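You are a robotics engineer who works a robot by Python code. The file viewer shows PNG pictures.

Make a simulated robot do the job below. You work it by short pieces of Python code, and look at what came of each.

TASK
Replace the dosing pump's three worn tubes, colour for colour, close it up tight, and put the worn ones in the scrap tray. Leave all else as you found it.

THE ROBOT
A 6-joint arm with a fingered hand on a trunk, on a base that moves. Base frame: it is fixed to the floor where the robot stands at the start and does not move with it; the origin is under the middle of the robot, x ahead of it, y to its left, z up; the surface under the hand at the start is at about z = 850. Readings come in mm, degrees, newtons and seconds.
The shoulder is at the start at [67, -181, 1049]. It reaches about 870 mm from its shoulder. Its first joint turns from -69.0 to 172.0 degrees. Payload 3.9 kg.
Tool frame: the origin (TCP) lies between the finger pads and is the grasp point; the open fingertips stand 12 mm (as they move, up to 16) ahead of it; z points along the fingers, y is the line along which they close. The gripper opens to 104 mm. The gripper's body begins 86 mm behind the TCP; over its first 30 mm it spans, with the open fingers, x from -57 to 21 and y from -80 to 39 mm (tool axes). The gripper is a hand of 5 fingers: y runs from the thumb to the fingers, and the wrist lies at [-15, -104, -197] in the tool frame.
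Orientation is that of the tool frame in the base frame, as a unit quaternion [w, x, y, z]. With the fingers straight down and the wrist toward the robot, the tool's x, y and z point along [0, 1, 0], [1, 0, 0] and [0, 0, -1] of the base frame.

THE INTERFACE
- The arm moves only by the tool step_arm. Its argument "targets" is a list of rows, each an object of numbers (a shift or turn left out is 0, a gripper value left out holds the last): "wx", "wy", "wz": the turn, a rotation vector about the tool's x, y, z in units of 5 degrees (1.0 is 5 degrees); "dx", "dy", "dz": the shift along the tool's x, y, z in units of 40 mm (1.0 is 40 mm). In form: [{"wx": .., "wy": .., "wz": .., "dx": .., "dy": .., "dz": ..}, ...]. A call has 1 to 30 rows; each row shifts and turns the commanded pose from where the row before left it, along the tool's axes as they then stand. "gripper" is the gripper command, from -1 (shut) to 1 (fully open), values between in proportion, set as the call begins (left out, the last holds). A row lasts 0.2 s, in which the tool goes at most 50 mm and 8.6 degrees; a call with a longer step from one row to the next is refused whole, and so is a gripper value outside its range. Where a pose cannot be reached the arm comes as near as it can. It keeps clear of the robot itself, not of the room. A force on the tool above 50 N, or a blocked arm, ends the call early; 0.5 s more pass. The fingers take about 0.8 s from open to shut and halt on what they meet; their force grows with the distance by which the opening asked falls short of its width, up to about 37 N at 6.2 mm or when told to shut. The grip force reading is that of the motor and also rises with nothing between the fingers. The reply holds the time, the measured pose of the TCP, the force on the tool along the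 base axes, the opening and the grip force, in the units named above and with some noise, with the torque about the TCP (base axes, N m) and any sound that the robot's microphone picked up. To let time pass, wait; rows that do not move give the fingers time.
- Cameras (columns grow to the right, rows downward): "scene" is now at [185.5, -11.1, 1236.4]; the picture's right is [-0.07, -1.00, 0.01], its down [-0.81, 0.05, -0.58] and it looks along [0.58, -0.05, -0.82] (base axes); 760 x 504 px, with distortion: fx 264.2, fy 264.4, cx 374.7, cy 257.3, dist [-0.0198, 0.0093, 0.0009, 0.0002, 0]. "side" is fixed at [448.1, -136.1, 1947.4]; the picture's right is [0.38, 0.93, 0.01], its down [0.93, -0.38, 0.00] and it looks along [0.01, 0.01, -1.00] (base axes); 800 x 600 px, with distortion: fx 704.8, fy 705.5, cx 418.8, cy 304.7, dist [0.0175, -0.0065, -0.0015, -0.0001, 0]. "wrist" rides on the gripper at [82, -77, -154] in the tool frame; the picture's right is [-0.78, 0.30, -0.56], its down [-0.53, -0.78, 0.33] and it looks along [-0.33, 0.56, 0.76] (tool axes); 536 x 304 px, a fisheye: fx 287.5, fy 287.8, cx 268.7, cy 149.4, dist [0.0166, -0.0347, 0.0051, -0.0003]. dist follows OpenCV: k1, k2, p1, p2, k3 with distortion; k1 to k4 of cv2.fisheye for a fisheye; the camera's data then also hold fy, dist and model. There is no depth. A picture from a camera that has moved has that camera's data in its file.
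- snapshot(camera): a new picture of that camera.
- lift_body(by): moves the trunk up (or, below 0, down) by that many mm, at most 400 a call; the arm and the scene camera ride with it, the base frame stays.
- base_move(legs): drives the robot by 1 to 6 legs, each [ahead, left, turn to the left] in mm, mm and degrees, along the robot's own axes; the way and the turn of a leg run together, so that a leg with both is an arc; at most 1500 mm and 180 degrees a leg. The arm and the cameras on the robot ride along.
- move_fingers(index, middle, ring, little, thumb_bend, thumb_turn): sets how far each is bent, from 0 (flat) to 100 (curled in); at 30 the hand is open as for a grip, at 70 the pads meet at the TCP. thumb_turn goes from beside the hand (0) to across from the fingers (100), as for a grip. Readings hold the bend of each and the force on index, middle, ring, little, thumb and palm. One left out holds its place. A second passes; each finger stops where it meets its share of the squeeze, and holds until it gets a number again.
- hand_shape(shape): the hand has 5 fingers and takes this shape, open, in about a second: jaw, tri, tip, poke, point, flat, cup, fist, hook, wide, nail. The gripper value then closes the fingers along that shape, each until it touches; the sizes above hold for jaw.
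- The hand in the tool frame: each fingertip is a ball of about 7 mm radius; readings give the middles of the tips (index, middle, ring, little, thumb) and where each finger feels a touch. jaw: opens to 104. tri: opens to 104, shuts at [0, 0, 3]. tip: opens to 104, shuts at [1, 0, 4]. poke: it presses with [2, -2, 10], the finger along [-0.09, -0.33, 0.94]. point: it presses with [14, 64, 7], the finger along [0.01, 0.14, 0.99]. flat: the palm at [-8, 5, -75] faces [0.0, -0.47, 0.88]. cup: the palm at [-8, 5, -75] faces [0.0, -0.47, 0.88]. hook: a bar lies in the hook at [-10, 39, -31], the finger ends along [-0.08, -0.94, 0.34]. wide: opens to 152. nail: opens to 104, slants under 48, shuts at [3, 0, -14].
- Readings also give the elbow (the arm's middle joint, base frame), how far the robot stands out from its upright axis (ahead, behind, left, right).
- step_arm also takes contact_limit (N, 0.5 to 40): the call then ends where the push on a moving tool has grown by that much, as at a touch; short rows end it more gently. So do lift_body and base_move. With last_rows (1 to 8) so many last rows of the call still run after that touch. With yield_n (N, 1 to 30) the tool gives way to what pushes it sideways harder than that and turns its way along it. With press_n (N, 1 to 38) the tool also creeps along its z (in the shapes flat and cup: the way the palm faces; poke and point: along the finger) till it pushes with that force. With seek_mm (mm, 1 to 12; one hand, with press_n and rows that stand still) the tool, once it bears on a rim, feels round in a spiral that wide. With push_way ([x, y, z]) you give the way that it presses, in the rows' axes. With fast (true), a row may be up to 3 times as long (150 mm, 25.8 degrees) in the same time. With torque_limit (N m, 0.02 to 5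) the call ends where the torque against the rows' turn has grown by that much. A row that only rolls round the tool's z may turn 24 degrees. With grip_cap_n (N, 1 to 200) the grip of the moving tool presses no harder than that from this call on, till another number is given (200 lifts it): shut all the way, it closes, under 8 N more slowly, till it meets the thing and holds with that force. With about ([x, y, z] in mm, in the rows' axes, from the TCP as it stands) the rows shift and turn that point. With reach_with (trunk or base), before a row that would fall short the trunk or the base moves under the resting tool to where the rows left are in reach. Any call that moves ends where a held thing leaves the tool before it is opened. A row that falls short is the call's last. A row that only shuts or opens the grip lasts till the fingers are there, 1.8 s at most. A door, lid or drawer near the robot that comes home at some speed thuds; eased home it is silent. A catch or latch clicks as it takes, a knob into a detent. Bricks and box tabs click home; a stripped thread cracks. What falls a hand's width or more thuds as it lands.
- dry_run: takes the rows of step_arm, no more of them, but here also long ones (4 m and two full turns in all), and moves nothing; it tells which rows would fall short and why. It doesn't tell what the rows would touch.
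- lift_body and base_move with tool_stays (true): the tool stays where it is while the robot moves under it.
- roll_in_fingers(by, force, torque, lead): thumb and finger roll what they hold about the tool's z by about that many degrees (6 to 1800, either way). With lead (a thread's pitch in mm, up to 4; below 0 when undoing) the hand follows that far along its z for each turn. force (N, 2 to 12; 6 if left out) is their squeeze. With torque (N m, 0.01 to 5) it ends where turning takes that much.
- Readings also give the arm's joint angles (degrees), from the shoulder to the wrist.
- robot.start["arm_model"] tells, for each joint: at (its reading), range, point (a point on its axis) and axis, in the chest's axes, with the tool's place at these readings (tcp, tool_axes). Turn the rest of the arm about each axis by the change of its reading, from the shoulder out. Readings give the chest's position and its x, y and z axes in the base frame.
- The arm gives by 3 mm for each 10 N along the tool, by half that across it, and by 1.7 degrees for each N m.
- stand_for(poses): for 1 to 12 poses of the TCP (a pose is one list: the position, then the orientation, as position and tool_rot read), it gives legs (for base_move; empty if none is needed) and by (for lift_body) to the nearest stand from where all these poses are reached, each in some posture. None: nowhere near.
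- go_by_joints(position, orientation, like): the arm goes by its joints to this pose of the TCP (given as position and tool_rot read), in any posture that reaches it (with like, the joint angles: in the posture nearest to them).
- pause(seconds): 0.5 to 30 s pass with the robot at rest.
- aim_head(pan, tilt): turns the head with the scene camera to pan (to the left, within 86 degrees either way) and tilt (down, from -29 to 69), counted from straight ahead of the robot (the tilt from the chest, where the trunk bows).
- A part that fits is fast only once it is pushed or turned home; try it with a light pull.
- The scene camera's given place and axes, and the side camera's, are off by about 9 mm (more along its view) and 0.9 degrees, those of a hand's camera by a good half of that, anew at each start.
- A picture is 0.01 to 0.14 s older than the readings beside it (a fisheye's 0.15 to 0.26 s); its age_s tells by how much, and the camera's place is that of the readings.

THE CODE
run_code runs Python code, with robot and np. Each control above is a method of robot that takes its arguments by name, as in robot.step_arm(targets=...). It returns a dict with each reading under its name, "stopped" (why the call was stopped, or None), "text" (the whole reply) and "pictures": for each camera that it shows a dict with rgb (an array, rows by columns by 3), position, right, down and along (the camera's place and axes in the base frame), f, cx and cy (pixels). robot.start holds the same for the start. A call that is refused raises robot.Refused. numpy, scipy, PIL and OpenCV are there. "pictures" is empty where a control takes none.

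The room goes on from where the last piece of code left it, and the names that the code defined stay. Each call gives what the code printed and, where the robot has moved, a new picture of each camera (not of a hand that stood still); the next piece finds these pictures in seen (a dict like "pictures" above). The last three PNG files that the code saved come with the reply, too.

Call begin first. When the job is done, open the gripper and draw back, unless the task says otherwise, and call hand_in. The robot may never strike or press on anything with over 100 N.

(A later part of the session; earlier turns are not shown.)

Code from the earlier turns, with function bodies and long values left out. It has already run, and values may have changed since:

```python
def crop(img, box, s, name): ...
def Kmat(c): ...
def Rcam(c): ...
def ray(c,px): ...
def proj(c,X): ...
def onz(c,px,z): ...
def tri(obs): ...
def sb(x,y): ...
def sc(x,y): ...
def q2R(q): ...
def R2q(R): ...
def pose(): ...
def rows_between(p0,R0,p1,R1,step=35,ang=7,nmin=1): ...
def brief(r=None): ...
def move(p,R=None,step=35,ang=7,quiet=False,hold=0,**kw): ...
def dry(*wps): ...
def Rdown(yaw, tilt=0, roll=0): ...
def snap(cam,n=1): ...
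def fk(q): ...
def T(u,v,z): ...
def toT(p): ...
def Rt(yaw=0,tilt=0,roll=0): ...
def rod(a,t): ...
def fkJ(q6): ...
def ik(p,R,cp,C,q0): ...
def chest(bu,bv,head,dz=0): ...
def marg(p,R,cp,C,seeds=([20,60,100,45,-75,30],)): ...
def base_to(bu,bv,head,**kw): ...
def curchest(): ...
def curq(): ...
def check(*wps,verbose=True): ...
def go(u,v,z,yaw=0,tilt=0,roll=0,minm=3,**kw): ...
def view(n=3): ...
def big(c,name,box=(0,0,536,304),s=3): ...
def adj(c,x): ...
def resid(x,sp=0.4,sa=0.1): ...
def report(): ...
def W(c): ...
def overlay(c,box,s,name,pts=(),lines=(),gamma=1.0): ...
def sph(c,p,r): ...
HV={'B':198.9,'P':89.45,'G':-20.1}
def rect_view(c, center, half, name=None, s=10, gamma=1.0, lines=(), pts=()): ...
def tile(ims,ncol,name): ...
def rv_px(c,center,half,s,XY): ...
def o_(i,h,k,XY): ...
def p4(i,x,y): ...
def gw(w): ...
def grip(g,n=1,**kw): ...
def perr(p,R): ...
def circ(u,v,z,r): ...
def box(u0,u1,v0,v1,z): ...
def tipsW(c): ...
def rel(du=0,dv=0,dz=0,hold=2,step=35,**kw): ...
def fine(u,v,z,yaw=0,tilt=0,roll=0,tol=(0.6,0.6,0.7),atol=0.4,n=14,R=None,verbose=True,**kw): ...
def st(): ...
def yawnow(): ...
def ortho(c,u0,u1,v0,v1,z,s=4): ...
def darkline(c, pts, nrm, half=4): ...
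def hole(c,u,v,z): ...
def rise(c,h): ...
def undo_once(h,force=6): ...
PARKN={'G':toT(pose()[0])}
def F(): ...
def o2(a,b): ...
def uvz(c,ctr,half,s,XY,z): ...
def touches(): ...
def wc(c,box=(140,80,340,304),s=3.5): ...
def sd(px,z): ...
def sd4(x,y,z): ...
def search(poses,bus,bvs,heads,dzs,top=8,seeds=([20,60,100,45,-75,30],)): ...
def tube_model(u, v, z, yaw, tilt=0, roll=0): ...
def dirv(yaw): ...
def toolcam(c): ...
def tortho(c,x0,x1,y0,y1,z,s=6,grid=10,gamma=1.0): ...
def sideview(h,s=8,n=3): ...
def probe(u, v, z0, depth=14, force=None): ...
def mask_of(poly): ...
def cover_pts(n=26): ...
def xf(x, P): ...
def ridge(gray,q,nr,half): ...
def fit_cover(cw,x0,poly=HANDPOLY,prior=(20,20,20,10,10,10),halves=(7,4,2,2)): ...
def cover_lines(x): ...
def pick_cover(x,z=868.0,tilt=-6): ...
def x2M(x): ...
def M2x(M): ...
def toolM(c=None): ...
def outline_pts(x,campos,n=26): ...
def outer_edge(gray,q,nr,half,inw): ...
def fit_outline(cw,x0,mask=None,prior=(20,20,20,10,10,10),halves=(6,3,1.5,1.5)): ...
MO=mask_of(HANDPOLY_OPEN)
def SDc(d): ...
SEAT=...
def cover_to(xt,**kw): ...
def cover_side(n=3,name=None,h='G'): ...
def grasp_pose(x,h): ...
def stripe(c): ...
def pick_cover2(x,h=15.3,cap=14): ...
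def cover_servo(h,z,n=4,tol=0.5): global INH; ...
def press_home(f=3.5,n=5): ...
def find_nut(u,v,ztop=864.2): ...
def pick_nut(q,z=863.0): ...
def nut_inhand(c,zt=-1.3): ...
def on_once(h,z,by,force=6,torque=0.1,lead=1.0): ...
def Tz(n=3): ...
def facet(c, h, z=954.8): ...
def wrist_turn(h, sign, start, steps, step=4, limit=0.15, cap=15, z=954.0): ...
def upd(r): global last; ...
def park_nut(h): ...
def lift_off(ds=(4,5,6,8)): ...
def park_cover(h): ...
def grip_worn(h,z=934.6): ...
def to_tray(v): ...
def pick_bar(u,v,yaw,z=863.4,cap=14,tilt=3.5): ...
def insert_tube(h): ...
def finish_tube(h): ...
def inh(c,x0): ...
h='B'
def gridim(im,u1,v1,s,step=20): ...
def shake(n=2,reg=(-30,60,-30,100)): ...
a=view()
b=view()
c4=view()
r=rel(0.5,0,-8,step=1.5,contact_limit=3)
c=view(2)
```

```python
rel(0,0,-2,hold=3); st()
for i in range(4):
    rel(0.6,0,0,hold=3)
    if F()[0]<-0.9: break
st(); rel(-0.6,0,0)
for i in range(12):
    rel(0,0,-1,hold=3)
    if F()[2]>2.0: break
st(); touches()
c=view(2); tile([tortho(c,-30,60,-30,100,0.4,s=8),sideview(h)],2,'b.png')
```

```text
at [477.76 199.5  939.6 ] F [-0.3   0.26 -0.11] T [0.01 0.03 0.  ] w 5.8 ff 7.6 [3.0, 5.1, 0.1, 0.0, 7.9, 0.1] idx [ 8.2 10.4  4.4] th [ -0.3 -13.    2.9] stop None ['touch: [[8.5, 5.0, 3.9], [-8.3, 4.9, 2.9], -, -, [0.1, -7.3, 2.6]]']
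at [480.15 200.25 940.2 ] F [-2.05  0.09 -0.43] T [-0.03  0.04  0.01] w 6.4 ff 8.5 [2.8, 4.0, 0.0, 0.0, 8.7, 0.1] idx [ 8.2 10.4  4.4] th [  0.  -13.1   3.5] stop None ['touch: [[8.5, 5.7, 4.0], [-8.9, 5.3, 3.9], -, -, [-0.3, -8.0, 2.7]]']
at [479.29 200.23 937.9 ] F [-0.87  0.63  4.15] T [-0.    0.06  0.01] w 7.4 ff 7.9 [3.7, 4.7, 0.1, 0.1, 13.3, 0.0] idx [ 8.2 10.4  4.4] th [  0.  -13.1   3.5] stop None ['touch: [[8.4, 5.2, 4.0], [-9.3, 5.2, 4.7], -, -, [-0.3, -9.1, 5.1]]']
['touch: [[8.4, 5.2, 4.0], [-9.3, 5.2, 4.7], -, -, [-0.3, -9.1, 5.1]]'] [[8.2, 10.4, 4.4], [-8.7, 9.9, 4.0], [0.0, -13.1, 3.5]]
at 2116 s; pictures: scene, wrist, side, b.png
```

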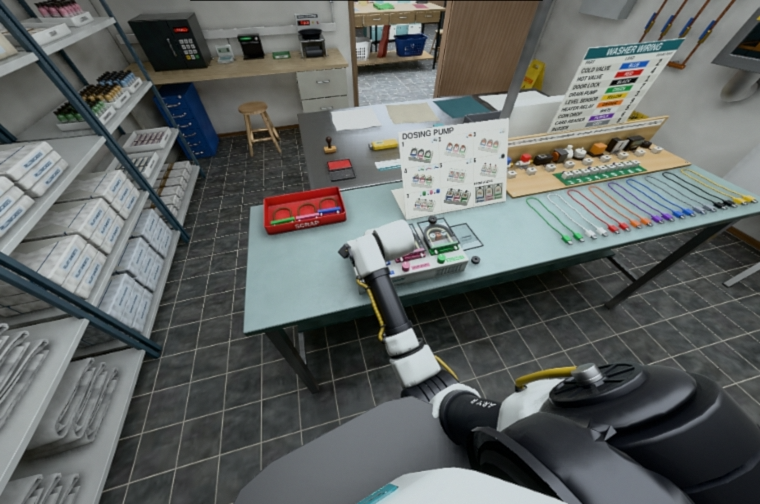

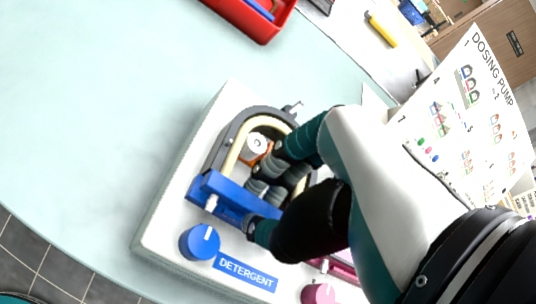

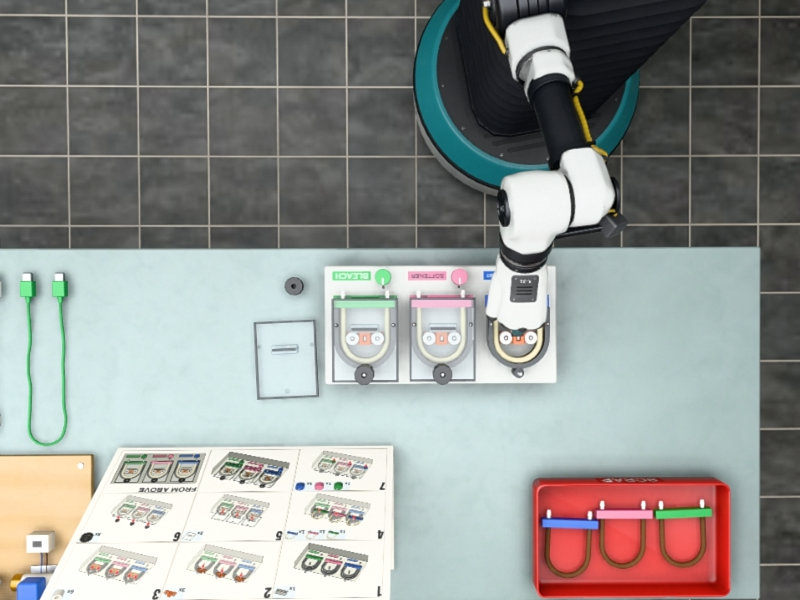

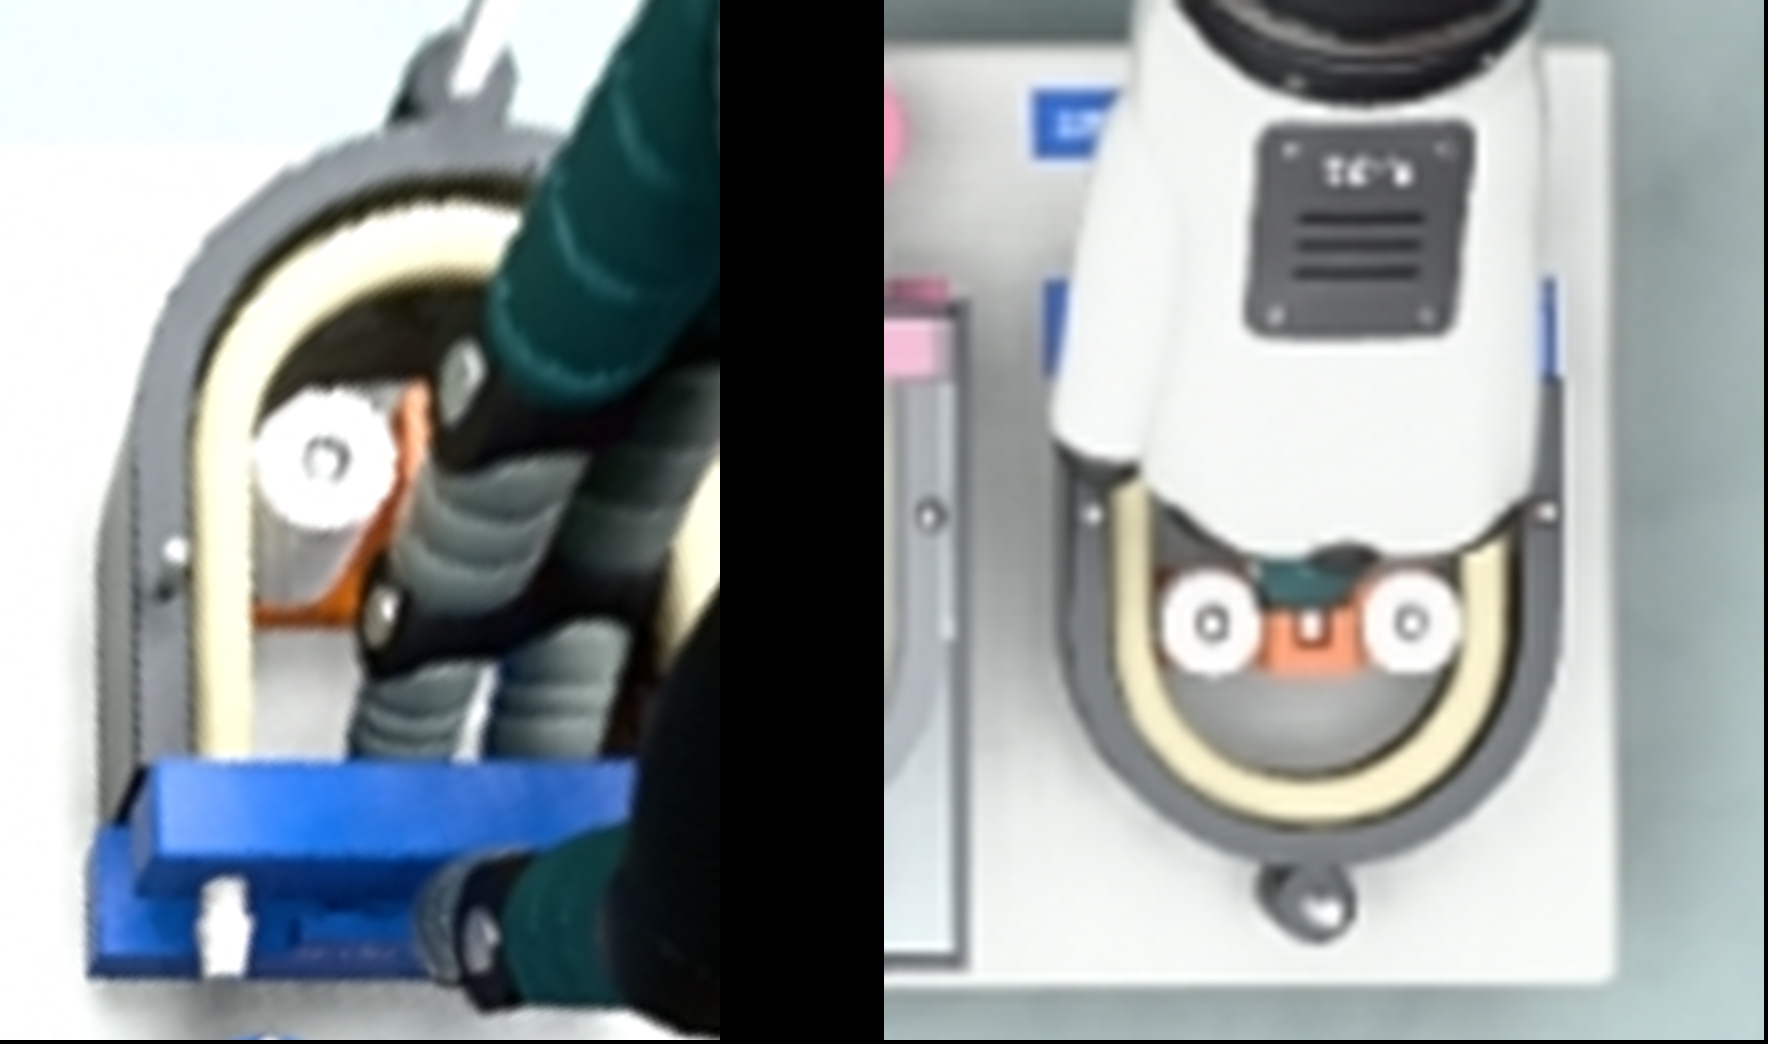

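```python
rel(0,0.3,0.4); grip(gw(24),2); st(); rel(0,0,36,step=6,contact_limit=4)
upd(robot.hand_shape(shape='poke'))
probe(475,HV[h]-3,953,force=5); probe(493,HV[h]+37.5,954,force=2.5)
go(500,HV[h]-30,990,quiet=True); upd(robot.hand_shape(shape='tri')); grip(gw(30))
go(530,HV[h]-100,990,quiet=True); a=view(); go(490,HV[h]-30,985,quiet=True); b=view()
tile([rect_view(W(c),T(520,HV[h],930),(55,70),s=7,gamma=0.8) for c in (a,b)],2,'c.png')
```

```text
at [478.7  200.63 935.2 ] F [-0.01 -0.14  1.21] T [-0.01 -0.    0.01] w 25.5 ff 0.0 [0.0, 0.0, 0.0, 0.1, 0.0, 0.0] idx [ 8.9 19.7  3.9] th [  0.1 -21.2   3.2] stop None []
(475, 195.9) [(946.6, 1.0), (946.3, 1.6), (946.3, 3.1), (946.1, 1.8), (946.5, 3.3), (946.5, 4.9), (946.0, 6.2)] True
['touch: [[5.4, 2.9, 10.9], -, -, -, -]'] [[2.3, -0.5, 2.8], [-7.8, -3.5, -47.4], [5.5, -3.0, -40.2]]
at [477.18 193.98 946.  ] F [-1.17 -0.86  6.15] T [ 0.03 -0.02  0.02] w 0.1 ff 0.0 [4.7, 0.1, 0.0, 0.0, 0.0, 0.1] idx [ 2.3 -0.5  2.8] th [  5.5  -3.  -40.2] stop None ['touch: [[5.4, 2.9, 10.9], -, -, -, -]']
(493, 236.4) [(948.0, 0.6), (947.6, 0.6), (947.4, 2.7)] True
['touch: [[4.7, 3.8, 11.0], -, -, -, -]'] [[2.3, 0.3, 2.7], [-7.8, -3.5, -47.4], [5.5, -3.0, -40.2]]
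at [493.23 234.33 947.4 ] F [-0.5  -0.32  2.72] T [ 0.05  0.   -0.01] w 0.1 ff 0.2 [3.6, 0.1, 0.1, 0.0, 0.0, 0.0] idx [2.3 0.3 2.7] th [  5.5  -3.  -40.2] stop None ['touch: [[4.7, 3.8, 11.0], -, -, -, -]']
at 2151 s; pictures: scene, wrist, side, c.png
```

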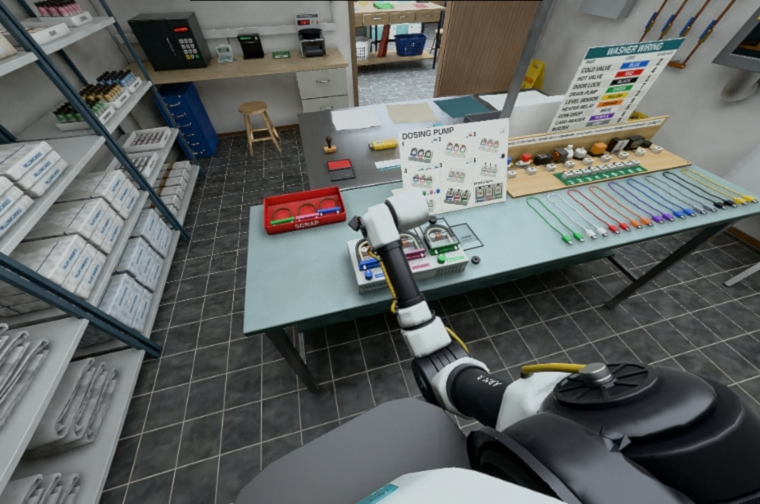

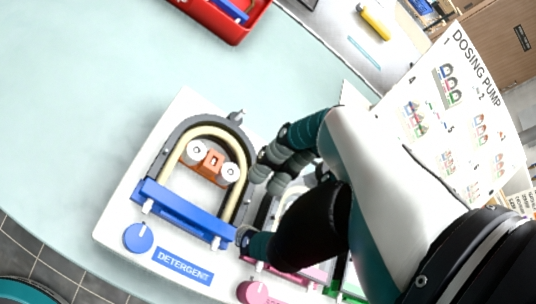

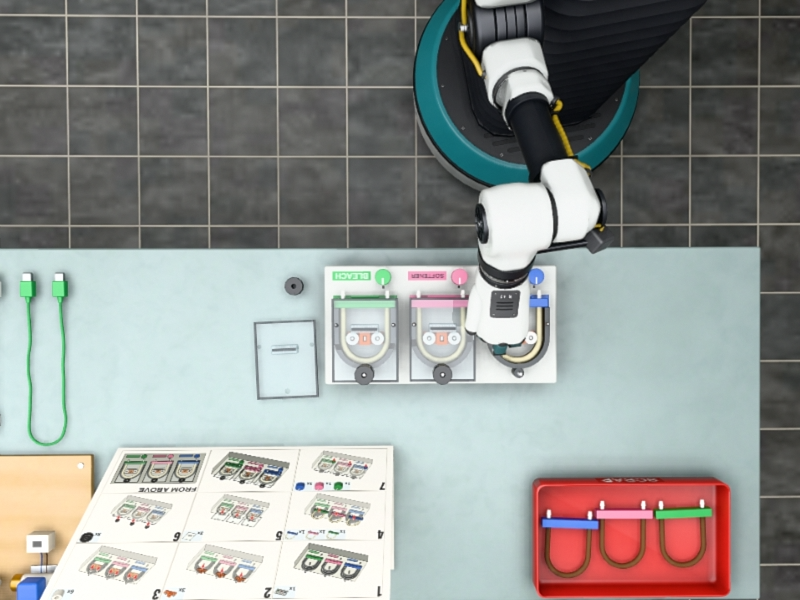

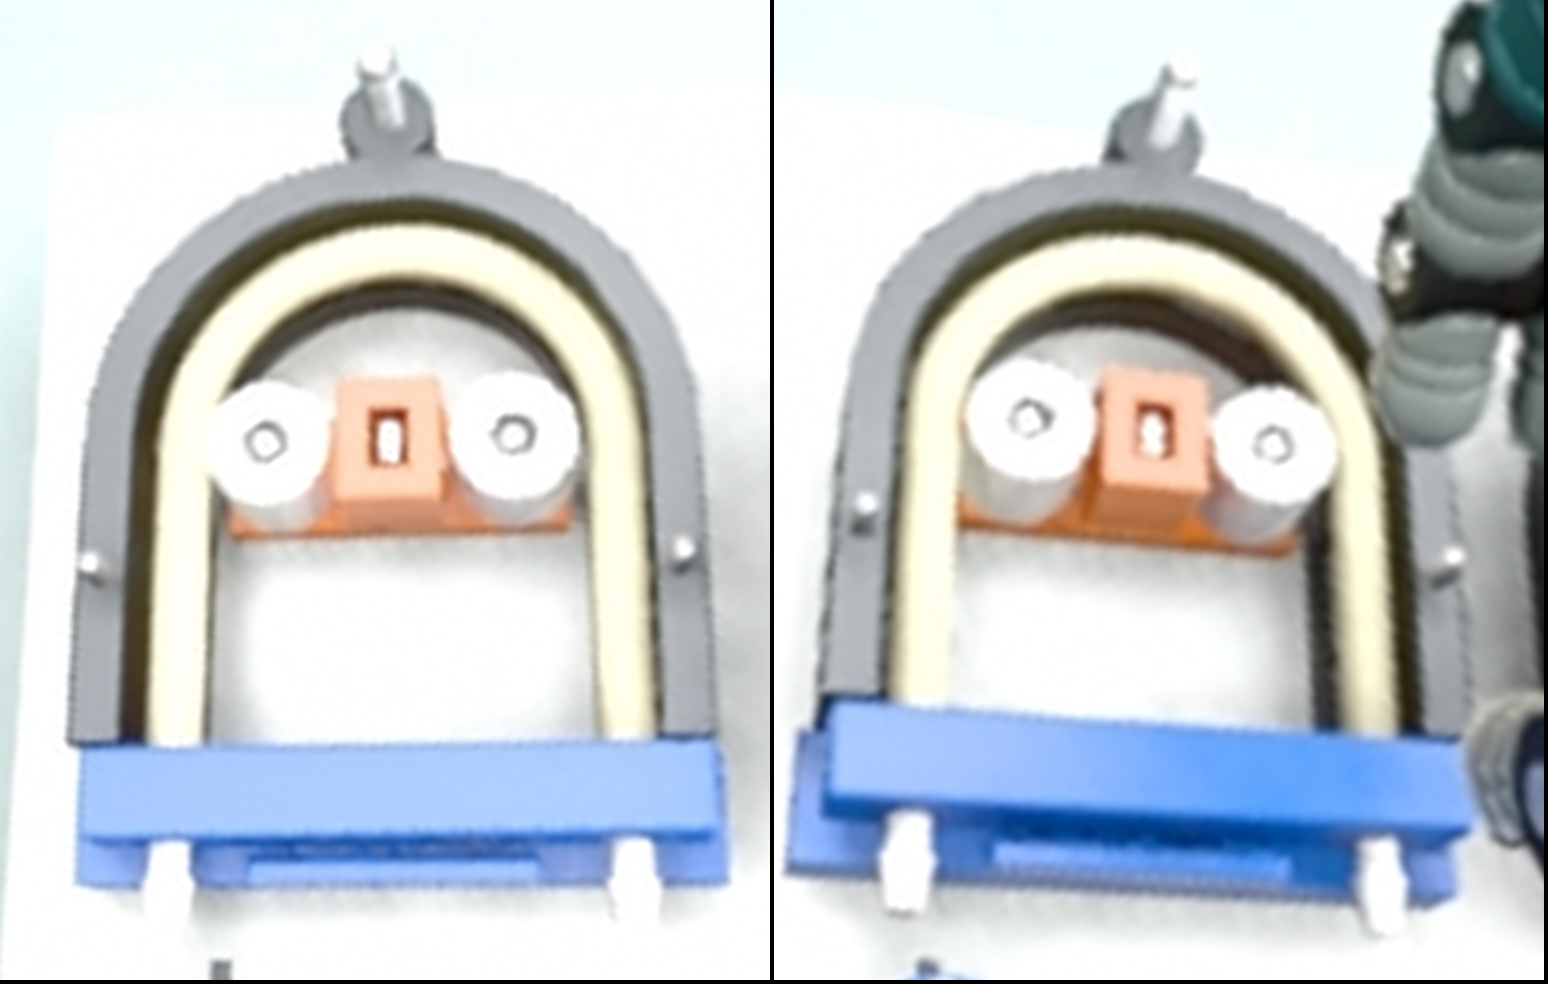

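```python
go(535,-100,990,0,quiet=True); go(548,-170,930,0,quiet=True); c=view()
r=fit_outline(W(c),[549,-147,851,2,0,0],MO); print(r)
go(558,-155,918,0,quiet=True); c2=view(); r2=fit_outline(W(c2),r[0],MO); print(r2)
def at_z(x,c,z=851.3):
    o=toT(W(c)['position']); k=(z-o[2])/(x[2]-o[2]); y=x.copy(); y[:3]=o+(x[:3]-o)*k; y[4:]=0; return y
x=(at_z(r[0],c)+at_z(r2[0],c2))/2; print(x)
pick_cover2(x,h=15.4,cap=10)
c=view(); INH=inh(c,x)
rel(0,0,12,step=3); st(); c1=view(); M1=inh(c1,M2x(toolM(c1)@INH))
for k in range(3):
    rel(0,0,14,step=7); rel(-8,0,0,step=8); rel(8,0,-14,step=8)
    c3=view(); st(); M1=inh(c3,M2x(toolM(c3)@M1))
tile([tortho(k,-25,25,-25,25,0,s=9) for k in (c,c1,c3)],3,'a.png')
```

```text
(array([ 546.06, -148.07,  850.76,    2.  ,    0.55,   -0.27]), [26, 13, 26, 22], 0.08)
(array([ 546.86, -147.17,  851.88,    2.07,    0.59,   -0.05]), [26, 9, 26, 16], 0.07)
[ 546.46 -147.65  851.3     2.04    0.      0.  ]
t 2159.9 p [453.1, -340.3, 866.3] F [-0.7, 1.3, 0.1] T [0.0, 0.0, -0.02] w 31.3 ff 0.0 [0.1, 0.0, 0.0, 0.1, 0.4, 0.1] stop: stopped in row 2: the force on the tool changed by as much as was asked; the commanded pose now lies on the row's line, as far along as the tool got
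fine 0 at [ 547.59 -145.79  866.3 ] err [-0.52 -1.84  0.4 ] [-0.1   0.06  0.08] F [-1.14  0.94  0.1 ] stopped in row 2: the force on the tool changed by as much as was asked; the commanded pose now lies on the row's line, as far along as the tool got
at [ 547.59 -145.79  866.3 ] F [-1.14  0.94  0.1 ] T [ 0.    0.   -0.02] w 31.3 ff 0.0 [0.1, 0.0, 0.0, 0.1, 0.4, 0.1] idx [ 8.1 22.4  3.7] th [ -0.3 -22.8   3.3] stop stopped in row 2: the force on the tool changed by as much as was asked; the commanded pose now lies on the row's line, as far along as the tool got ['touch: [-, -, -, -, [3.0, -26.1, 11.9]]']
at [ 547.53 -145.92  866.4 ] F [-0.06 -0.19  0.65] T [0.01 0.01 0.02] w 9.8 ff 10.1 [4.7, 4.8, 0.1, 0.1, 9.8, 0.1] idx [7.8 8.4 4.9] th [  0.3 -14.7   2.5] stop None ['touch: [[8.9, 4.4, 4.0], [-8.9, 4.6, 4.2], -, -, [0.3, -9.8, 3.3]]']
['touch: [[8.9, 4.4, 4.0], [-8.9, 4.6, 4.2], -, -, [0.3, -9.8, 3.3]]'] [[7.8, 8.4, 4.9], [-9.0, 8.9, 4.5], [0.3, -14.7, 2.5]]
inh xyz [-2.31 -2.51 16.66] ang [-0.45  0.76 -0.02] ([26, 3, 26, 11], 0.06) stripe -2.65
at [ 548.61 -146.45  877.2 ] F [ 0.09  0.22 -0.45] T [0.03 0.   0.02] w 9.3 ff 10.5 [4.8, 4.6, 0.0, 0.0, 9.8, 0.1] idx [9.1 9.5 4. ] th [  0.3 -14.7   2.5] stop None ['touch: [[8.5, 3.5, 3.6], [-9.2, 4.3, 4.3], -, -, [0.0, -10.0, 2.2]]']
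inh xyz [-1.37 -4.29 13.65] ang [-0.58  1.87  1.53] ([26, 3, 26, 11], 0.07) stripe -2.55
at [ 548.01 -144.97  879.4 ] F [ 0.42 -0.14 -0.75] T [-0.03  0.01  0.  ] w 9.3 ff 10.4 [4.7, 4.7, 0.0, 0.1, 9.8, 0.0] idx [9.1 9.5 4. ] th [  0.3 -14.7   2.5] stop None ['touch: [[8.6, 4.7, 3.7], [-9.1, 4.0, 4.1], -, -, [0.2, -10.2, 3.1]]']
inh xyz [-2.88 -3.15 17.05] ang [-0.63  1.79  1.64] ([26, 3, 26, 11], 0.06) stripe -2.55
at [ 547.22 -147.55  880.  ] F [ 0.21 -0.3  -0.44] T [ 0.03 -0.01 -0.01] w 9.1 ff 10.7 [4.4, 4.8, 0.1, 0.1, 9.9, 0.0] idx [8.1 9.5 3.9] th [ -1.8 -15.2   2.7] stop None ['touch: [[8.3, 4.2, 4.1], [-9.2, 4.6, 3.7], -, -, [-1.0, -10.5, 3.9]]']
inh xyz [-0.86 -3.2  18.18] ang [0.85 1.38 1.12] ([26, 3, 26, 11], 0.06) stripe -2.95
at [ 547.62 -146.42  878.4 ] F [-0.14 -0.01 -0.56] T [-0.03 -0.   -0.01] w 9.1 ff 10.0 [5.2, 4.9, 0.0, 0.0, 10.6, 0.0] idx [8.1 9.5 3.9] th [ -1.8 -15.2   2.7] stop None ['touch: [[8.5, 3.7, 3.9], [-8.5, 3.9, 3.8], -, -, [0.1, -10.0, 3.0]]']
inh xyz [-2.13 -4.27 14.79] ang [0.32 1.62 1.15] ([26, 3, 26, 11], 0.06) stripe -2.65
at 2175 s; pictures: scene, wrist, side, a.png
```

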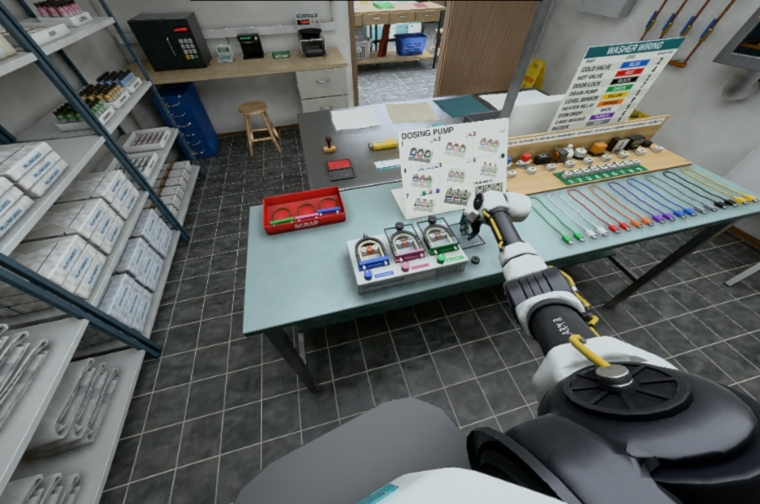

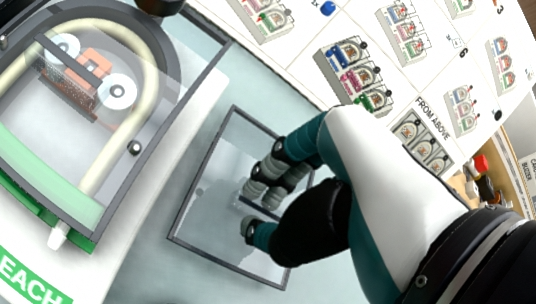

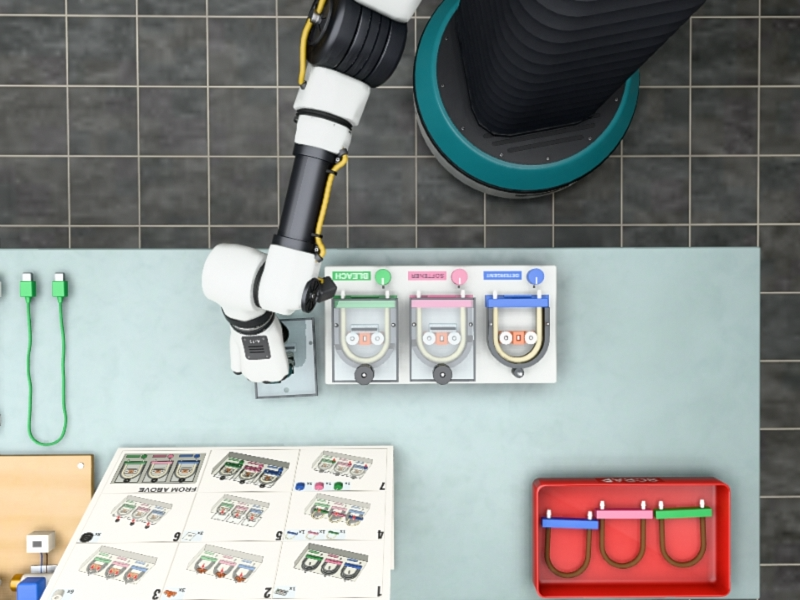

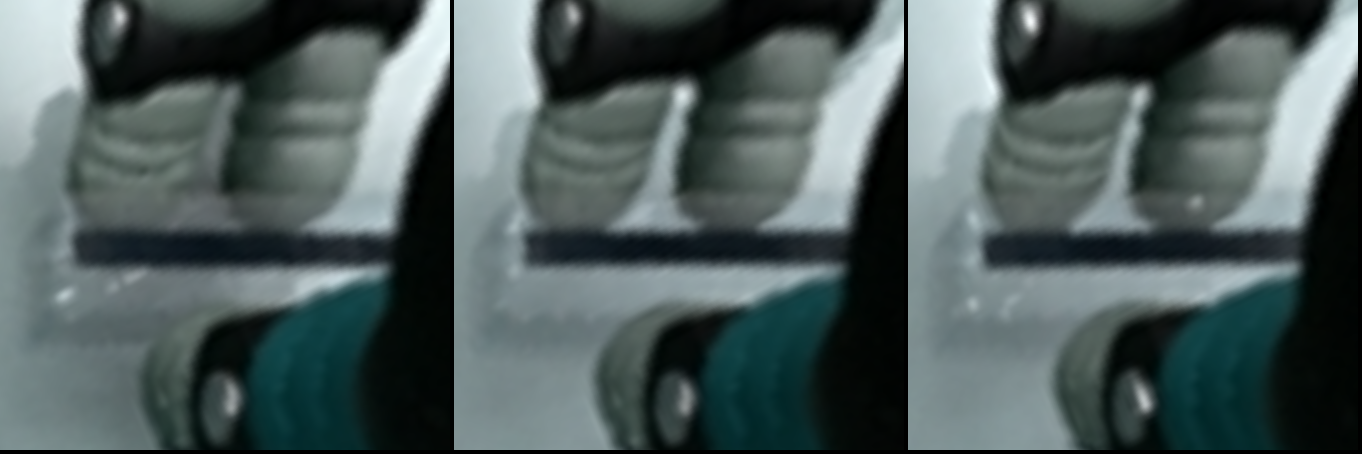

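```python
xe=M2x(toolM(c3)@M1); xe[4]-=0.5
INH=np.linalg.inv(toolM(c3))@x2M(xe); INH[:3,3]=[-1.8,-3.2,15.8]
go(548,-147,935,2,quiet=True,step=12); c5=view(); print('stripe',stripe(c5))
go(545,-146,985,1,quiet=True,step=12); c5=view(); s=stripe(c5); print('stripe',s); st()
assert s>-3.6
go(535,-60,986,0,quiet=True,step=15); go(516,200,985,0,quiet=True,step=15); st()
c5=view(); print('stripe',stripe(c5))
cover_to([SEAT[h][0],SEAT[h][1],959,SEAT[h][3],0,0],tol=(0.8,0.8,1.2),n=4,contact_limit=3); st()
ok=cover_servo(h,957,n=6,tol=0.6); print(ok)
c5=view(); print('stripe',stripe(c5))
```

```text
stripe -2.55
stripe -2.55
at [ 546.41 -145.29  984.9 ] F [ 0.13  0.16 -0.42] T [-0.02  0.    0.  ] w 9.1 ff 9.6 [5.2, 4.9, 0.0, 0.1, 10.6, 0.0] idx [8.1 9.5 3.9] th [ -1.8 -15.2   2.7] stop None ['touch: [[8.6, 3.3, 4.4], [-9.1, 4.3, 4.1], -, -, [-0.6, -9.4, 3.0]]']
at [515.54 200.74 984.6 ] F [-0.08  0.72 -1.3 ] T [-0.02  0.01  0.  ] w 9.1 ff 10.3 [5.1, 4.8, 0.0, 0.0, 10.4, 0.0] idx [8.1 9.5 3.9] th [ -1.8 -15.2   2.7] stop None ['touch: [[8.2, 4.2, 4.0], [-9.4, 4.1, 3.6], -, -, [-0.9, -9.8, 3.0]]']
stripe -2.45
fine 3 at [515.93 200.58 974.1 ] err [-0.74 -0.34  0.79] [-0.15  0.04  0.31] F [ 0.18 -0.2  -0.44] None
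at [515.93 200.58 974.1 ] F [ 0.18 -0.2  -0.44] T [-0.04  0.01 -0.05] w 9.2 ff 10.2 [5.2, 4.8, 0.0, 0.1, 10.4, 0.0] idx [8.1 9.5 3.9] th [ -1.8 -15.2   2.7] stop None ['touch: [[7.6, 4.1, 4.4], [-8.9, 4.8, 4.0], -, -, [-1.5, -9.7, 2.9]]']
side (array([512.52, 199.92, 958.2 ,  -0.38,  -0.03,   0.15]), [26, 16, 6, 26], 0.11) kin [513.03 199.17 958.2   -0.25  -0.04   0.15]
err [-0.22 -1.16  0.44] at stud [-0.22 -0.65]
side (array([511.28, 198.21, 957.71,   0.13,  -0.01,  -0.11]), [26, 24, 7, 26], 0.07) kin [511.44 199.29 957.71   0.03  -0.01  -0.11]
err [ 1.02  0.56 -0.07] at stud [1.02 0.48]
side (array([511.2 , 200.23, 956.67,   0.43,  -0.23,   0.43]), [22, 10, 6, 26], 0.08) kin [512.11 198.57 956.68   0.04  -0.23   0.43]
err [ 1.1  -1.46 -0.37] at stud [ 1.1  -1.88]
side (array([512.77, 198.59, 957.1 ,  -0.36,   0.06,   0.21]), [26, 21, 4, 26], 0.08) kin [512.4  198.88 957.1    0.11   0.06   0.21]
err [-0.48  0.18  0.42] at stud [-0.48  0.65]
True
stripe -2.45
at 2200 s; pictures: scene, wrist, side, a.png
```

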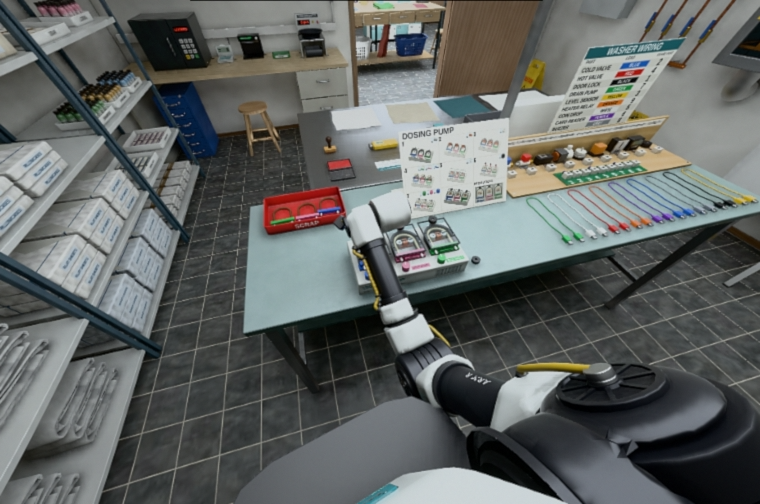

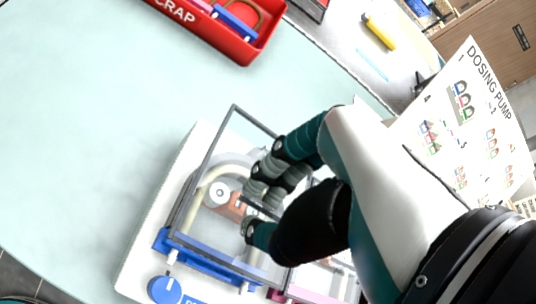

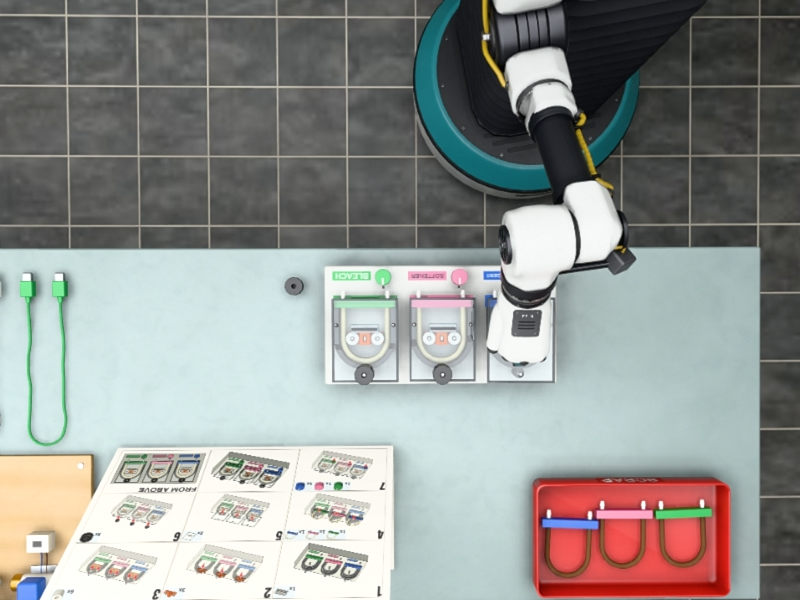

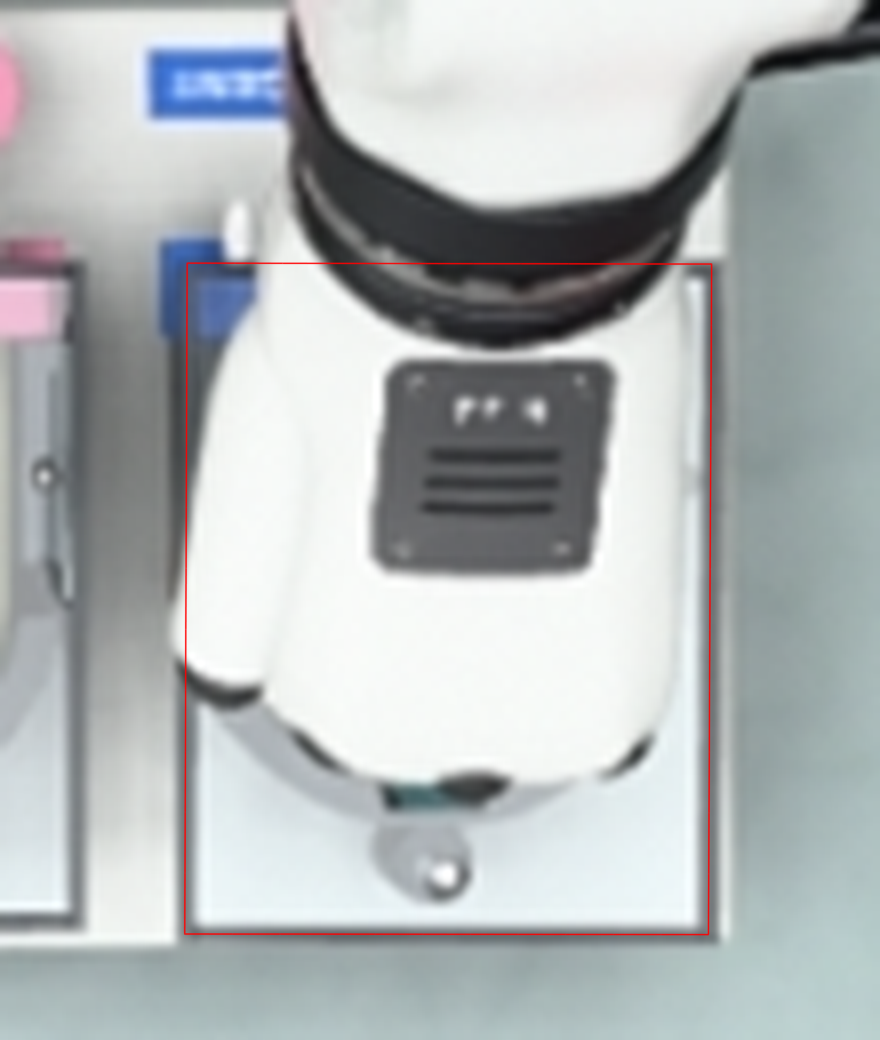

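```python
r=rel(0,0,-10,step=1,contact_limit=2.5); st(); print(M2x(toolM()@INH))
if not r['stopped']:
    for i in range(14):
        rel(0,0,-1,hold=3); f=F(); print(toT(pose()[0]),f)
        if f[2]>3.0: break
        if abs(f[1])>1.3 or abs(f[0])>1.3: rel(0.25*np.clip(f[0],-2,2),0.25*np.clip(f[1],-2,2),0,hold=2)
st(); print(M2x(toolM()@INH)); cover_side(2,'b.png',h)
```

```text
at [515.04 199.03 965.2 ] F [-0.02 -0.55 -0.79] T [-0.    0.01 -0.01] w 8.6 ff 9.2 [4.0, 5.1, 0.0, 0.1, 10.1, 0.1] idx [8.8 9.3 3.7] th [ -1.  -14.5   4. ] stop None ['touch: [[8.3, 3.6, 3.7], [-8.9, 3.8, 4.1], -, -, [-0.2, -9.9, 3.2]]']
[510.89 198.69 949.3   -0.36   0.06   0.21]
[516.08 200.74 962.6 ] [-0.36 -0.06 -0.43]
[515.11 201.   961.3 ] [-0.35  0.3  -0.47]
[515.69 200.91 962.  ] [ 0.3   0.16 -0.52]
[515.85 201.3  959.4 ] [-0.09  0.05 -0.49]
[517.71 200.97 958.8 ] [-0.2  -0.09 -0.41]
[515.82 201.39 957.9 ] [-0.02  0.05 -0.43]
[516.01 199.31 956.3 ] [ 0.35  0.41 -0.52]
[516.41 200.45 956.2 ] [-0.19 -0.25 -0.14]
[516.73 201.01 954.7 ] [-0.08 -0.24 -0.71]
[516.47 199.5  953.7 ] [-0.36 -0.74 -0.81]
[516.51 199.95 953.9 ] [-0.65 -0.1  -0.35]
[516.55 199.85 953.5 ] [-0.68 -0.26  0.6 ]
[516.53 199.63 953.6 ] [-0.74  0.27  3.2 ]
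at [516.53 199.63 953.6 ] F [-0.74  0.27  3.2 ] T [0.   0.   0.03] w 7.6 ff 9.7 [3.3, 6.4, 0.0, 0.1, 12.7, 0.0] idx [8.8 9.3 3.7] th [  0.  -15.2   2.7] stop None ['touch: [[8.3, 4.5, 3.8], [-8.0, 4.0, 3.7], -, -, [0.1, -10.7, 3.9]]']
[512.38 199.29 937.7   -0.36   0.06   0.21]
side (array([513.08, 199.38, 937.7 ,  -0.09,   0.06,   0.21]), [26, 20, 6, 26], 0.04) kin [512.38 199.29 937.7   -0.36   0.06   0.21]
at 2215 s; pictures: scene, wrist, side, b.png
```

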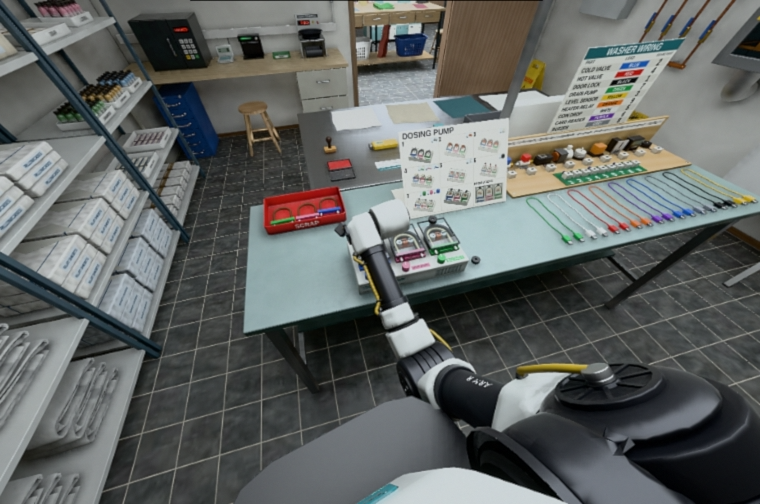

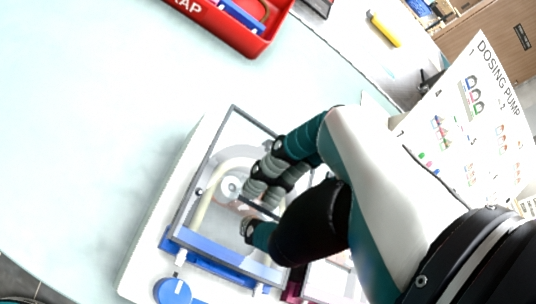

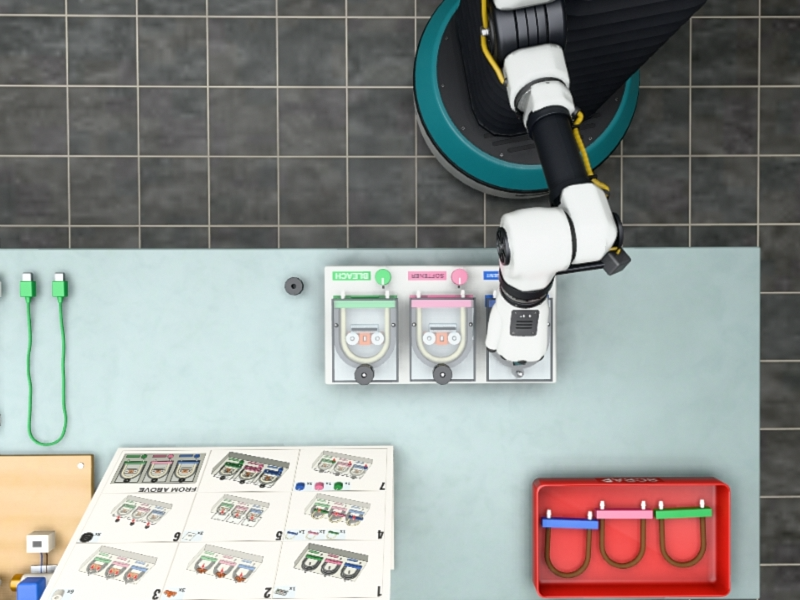

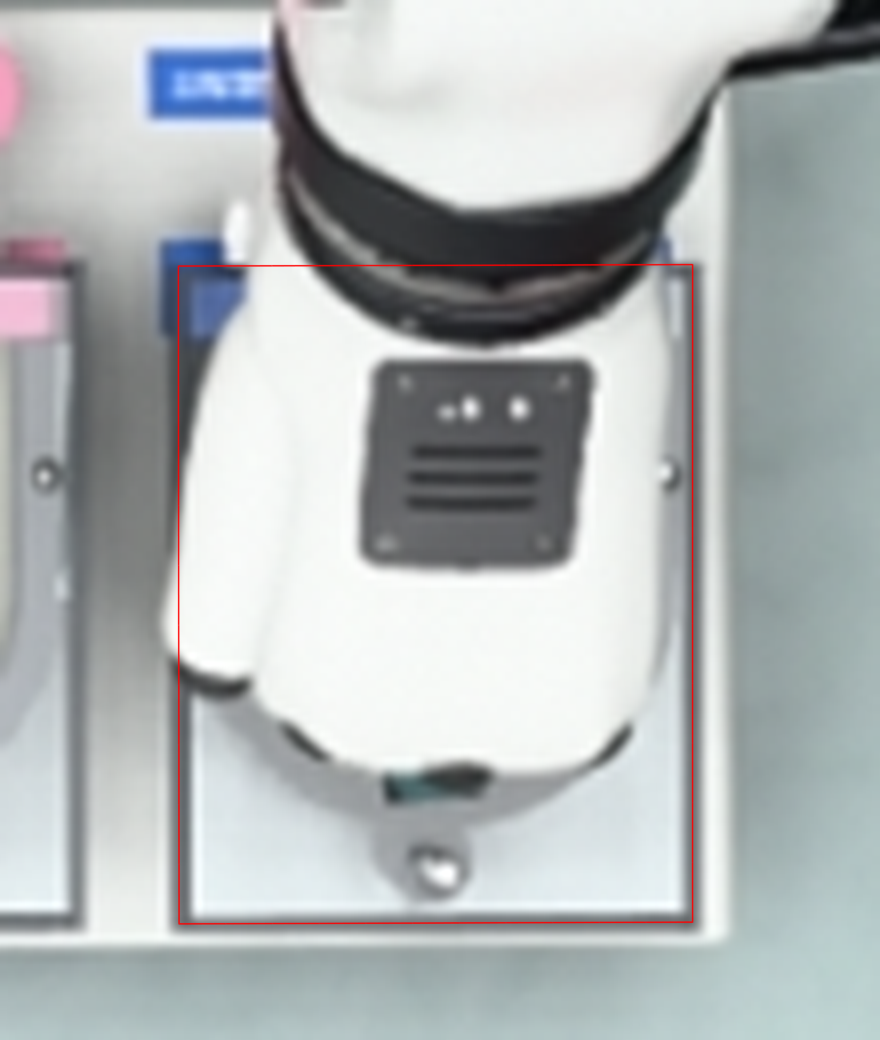

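```python
rel(0,0,0.5); grip(gw(30),2); st(); rel(0,0,32,step=6,contact_limit=4)
go(530,HV[h]-80,990,quiet=True); a=view(); go(490,HV[h]-40,985,quiet=True); b=view()
print(fit_outline(W(a),SEAT[h],MO,halves=(3,1.5,1.5)))
tile([rect_view(W(k),T(520,HV[h],935),(55,75),s=6,gamma=0.9) for k in (a,b)],2,'a.png')
go(505,-125,985,0,quiet=True); upd(robot.hand_shape(shape='tip')); grip(gw(42)); go(470,-130,915,0,quiet=True)
q=find_nut(*PARKN['B'][:2]); print(q)
c,c2=pick_nut(q); print(nut_inhand(c),nut_inhand(c2))
tile([tortho(k,-25,25,-25,25,-1.3,s=10) for k in (c,c2)],2,'c.png')
```

```text
at [514.61 200.37 952.2 ] F [ 0.34 -0.21  2.66] T [ 0.02 -0.   -0.03] w 27.6 ff 0.1 [0.1, 0.0, 0.1, 0.0, 1.8, 0.0] idx [ 8.  16.8  2.3] th [  0.  -16.1   0.7] stop None ['touch: [-, -, -, -, [3.9, -17.1, 8.8]]']
(array([513.94, 199.04, 935.59,   0.  ,   0.42,   0.42]), [26, 16, 5, 26], 0.07)
nut [ 452.03 -131.76] [ 450.3  -132.08]
[ 451.17 -131.92]
fine 3 at [ 450.97 -131.43  863.4 ] err [ 0.49 -0.49 -0.4 ] [-0.03  0.16  0.17] F [ 0.16 -0.3   0.12] None
at [ 450.97 -131.43  863.4 ] F [ 0.16 -0.3   0.12] T [-0.02 -0.03 -0.02] w 40.8 ff 0.0 [0.0, 0.1, 0.1, 0.0, 0.0, 0.0] idx [ 0.8 27.8  4. ] th [  0.1 -29.2   2.5] stop None []
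at [ 450.97 -131.43  863.3 ] F [-0.21 -0.01 -0.02] T [-0.03 -0.02  0.01] w 19.8 ff 7.9 [7.7, 0.0, 0.1, 0.0, 7.5, 0.2] idx [-0.4 16.3  4.2] th [ -0.1 -18.6   3.1] stop None ['touch: [[-0.3, 11.9, 4.6], -, -, -, [0.6, -13.9, 3.2]]']
['touch: [[-0.3, 11.9, 4.6], -, -, -, [0.6, -13.9, 3.2]]'] [[-0.4, 16.3, 4.2], [-8.9, -4.2, -57.9], [-0.1, -18.6, 3.1]]
Traceback (most recent call last):
  File "code139", line 7, in <module>
    c,c2=pick_nut(q); print(nut_inhand(c),nut_inhand(c2))
         ~~~~~~~~^^^
  File "code68", line 10, in pick_nut
    c=view(); rel(0,0,20,step=5); st(); c2=view(); return c,c2
              ~~~^^^^^^^^^^^^^^^
  File "code24", line 5, in rel
    return upd(robot.step_arm(targets=rows,**kw))
  File "code77", line 9, in upd
    if r.get('stopped') and 'left the tool' in r['stopped']: raise RuntimeError(r['stopped'])
                                                             ^^^^^^^^^^^^^^^^^^^^^^^^^^^^^^^^
RuntimeError: stopped in row 7: the held thing left the tool; the commanded pose is now the measured one
at 2239 s; pictures: scene, wrist, side, a.png
```

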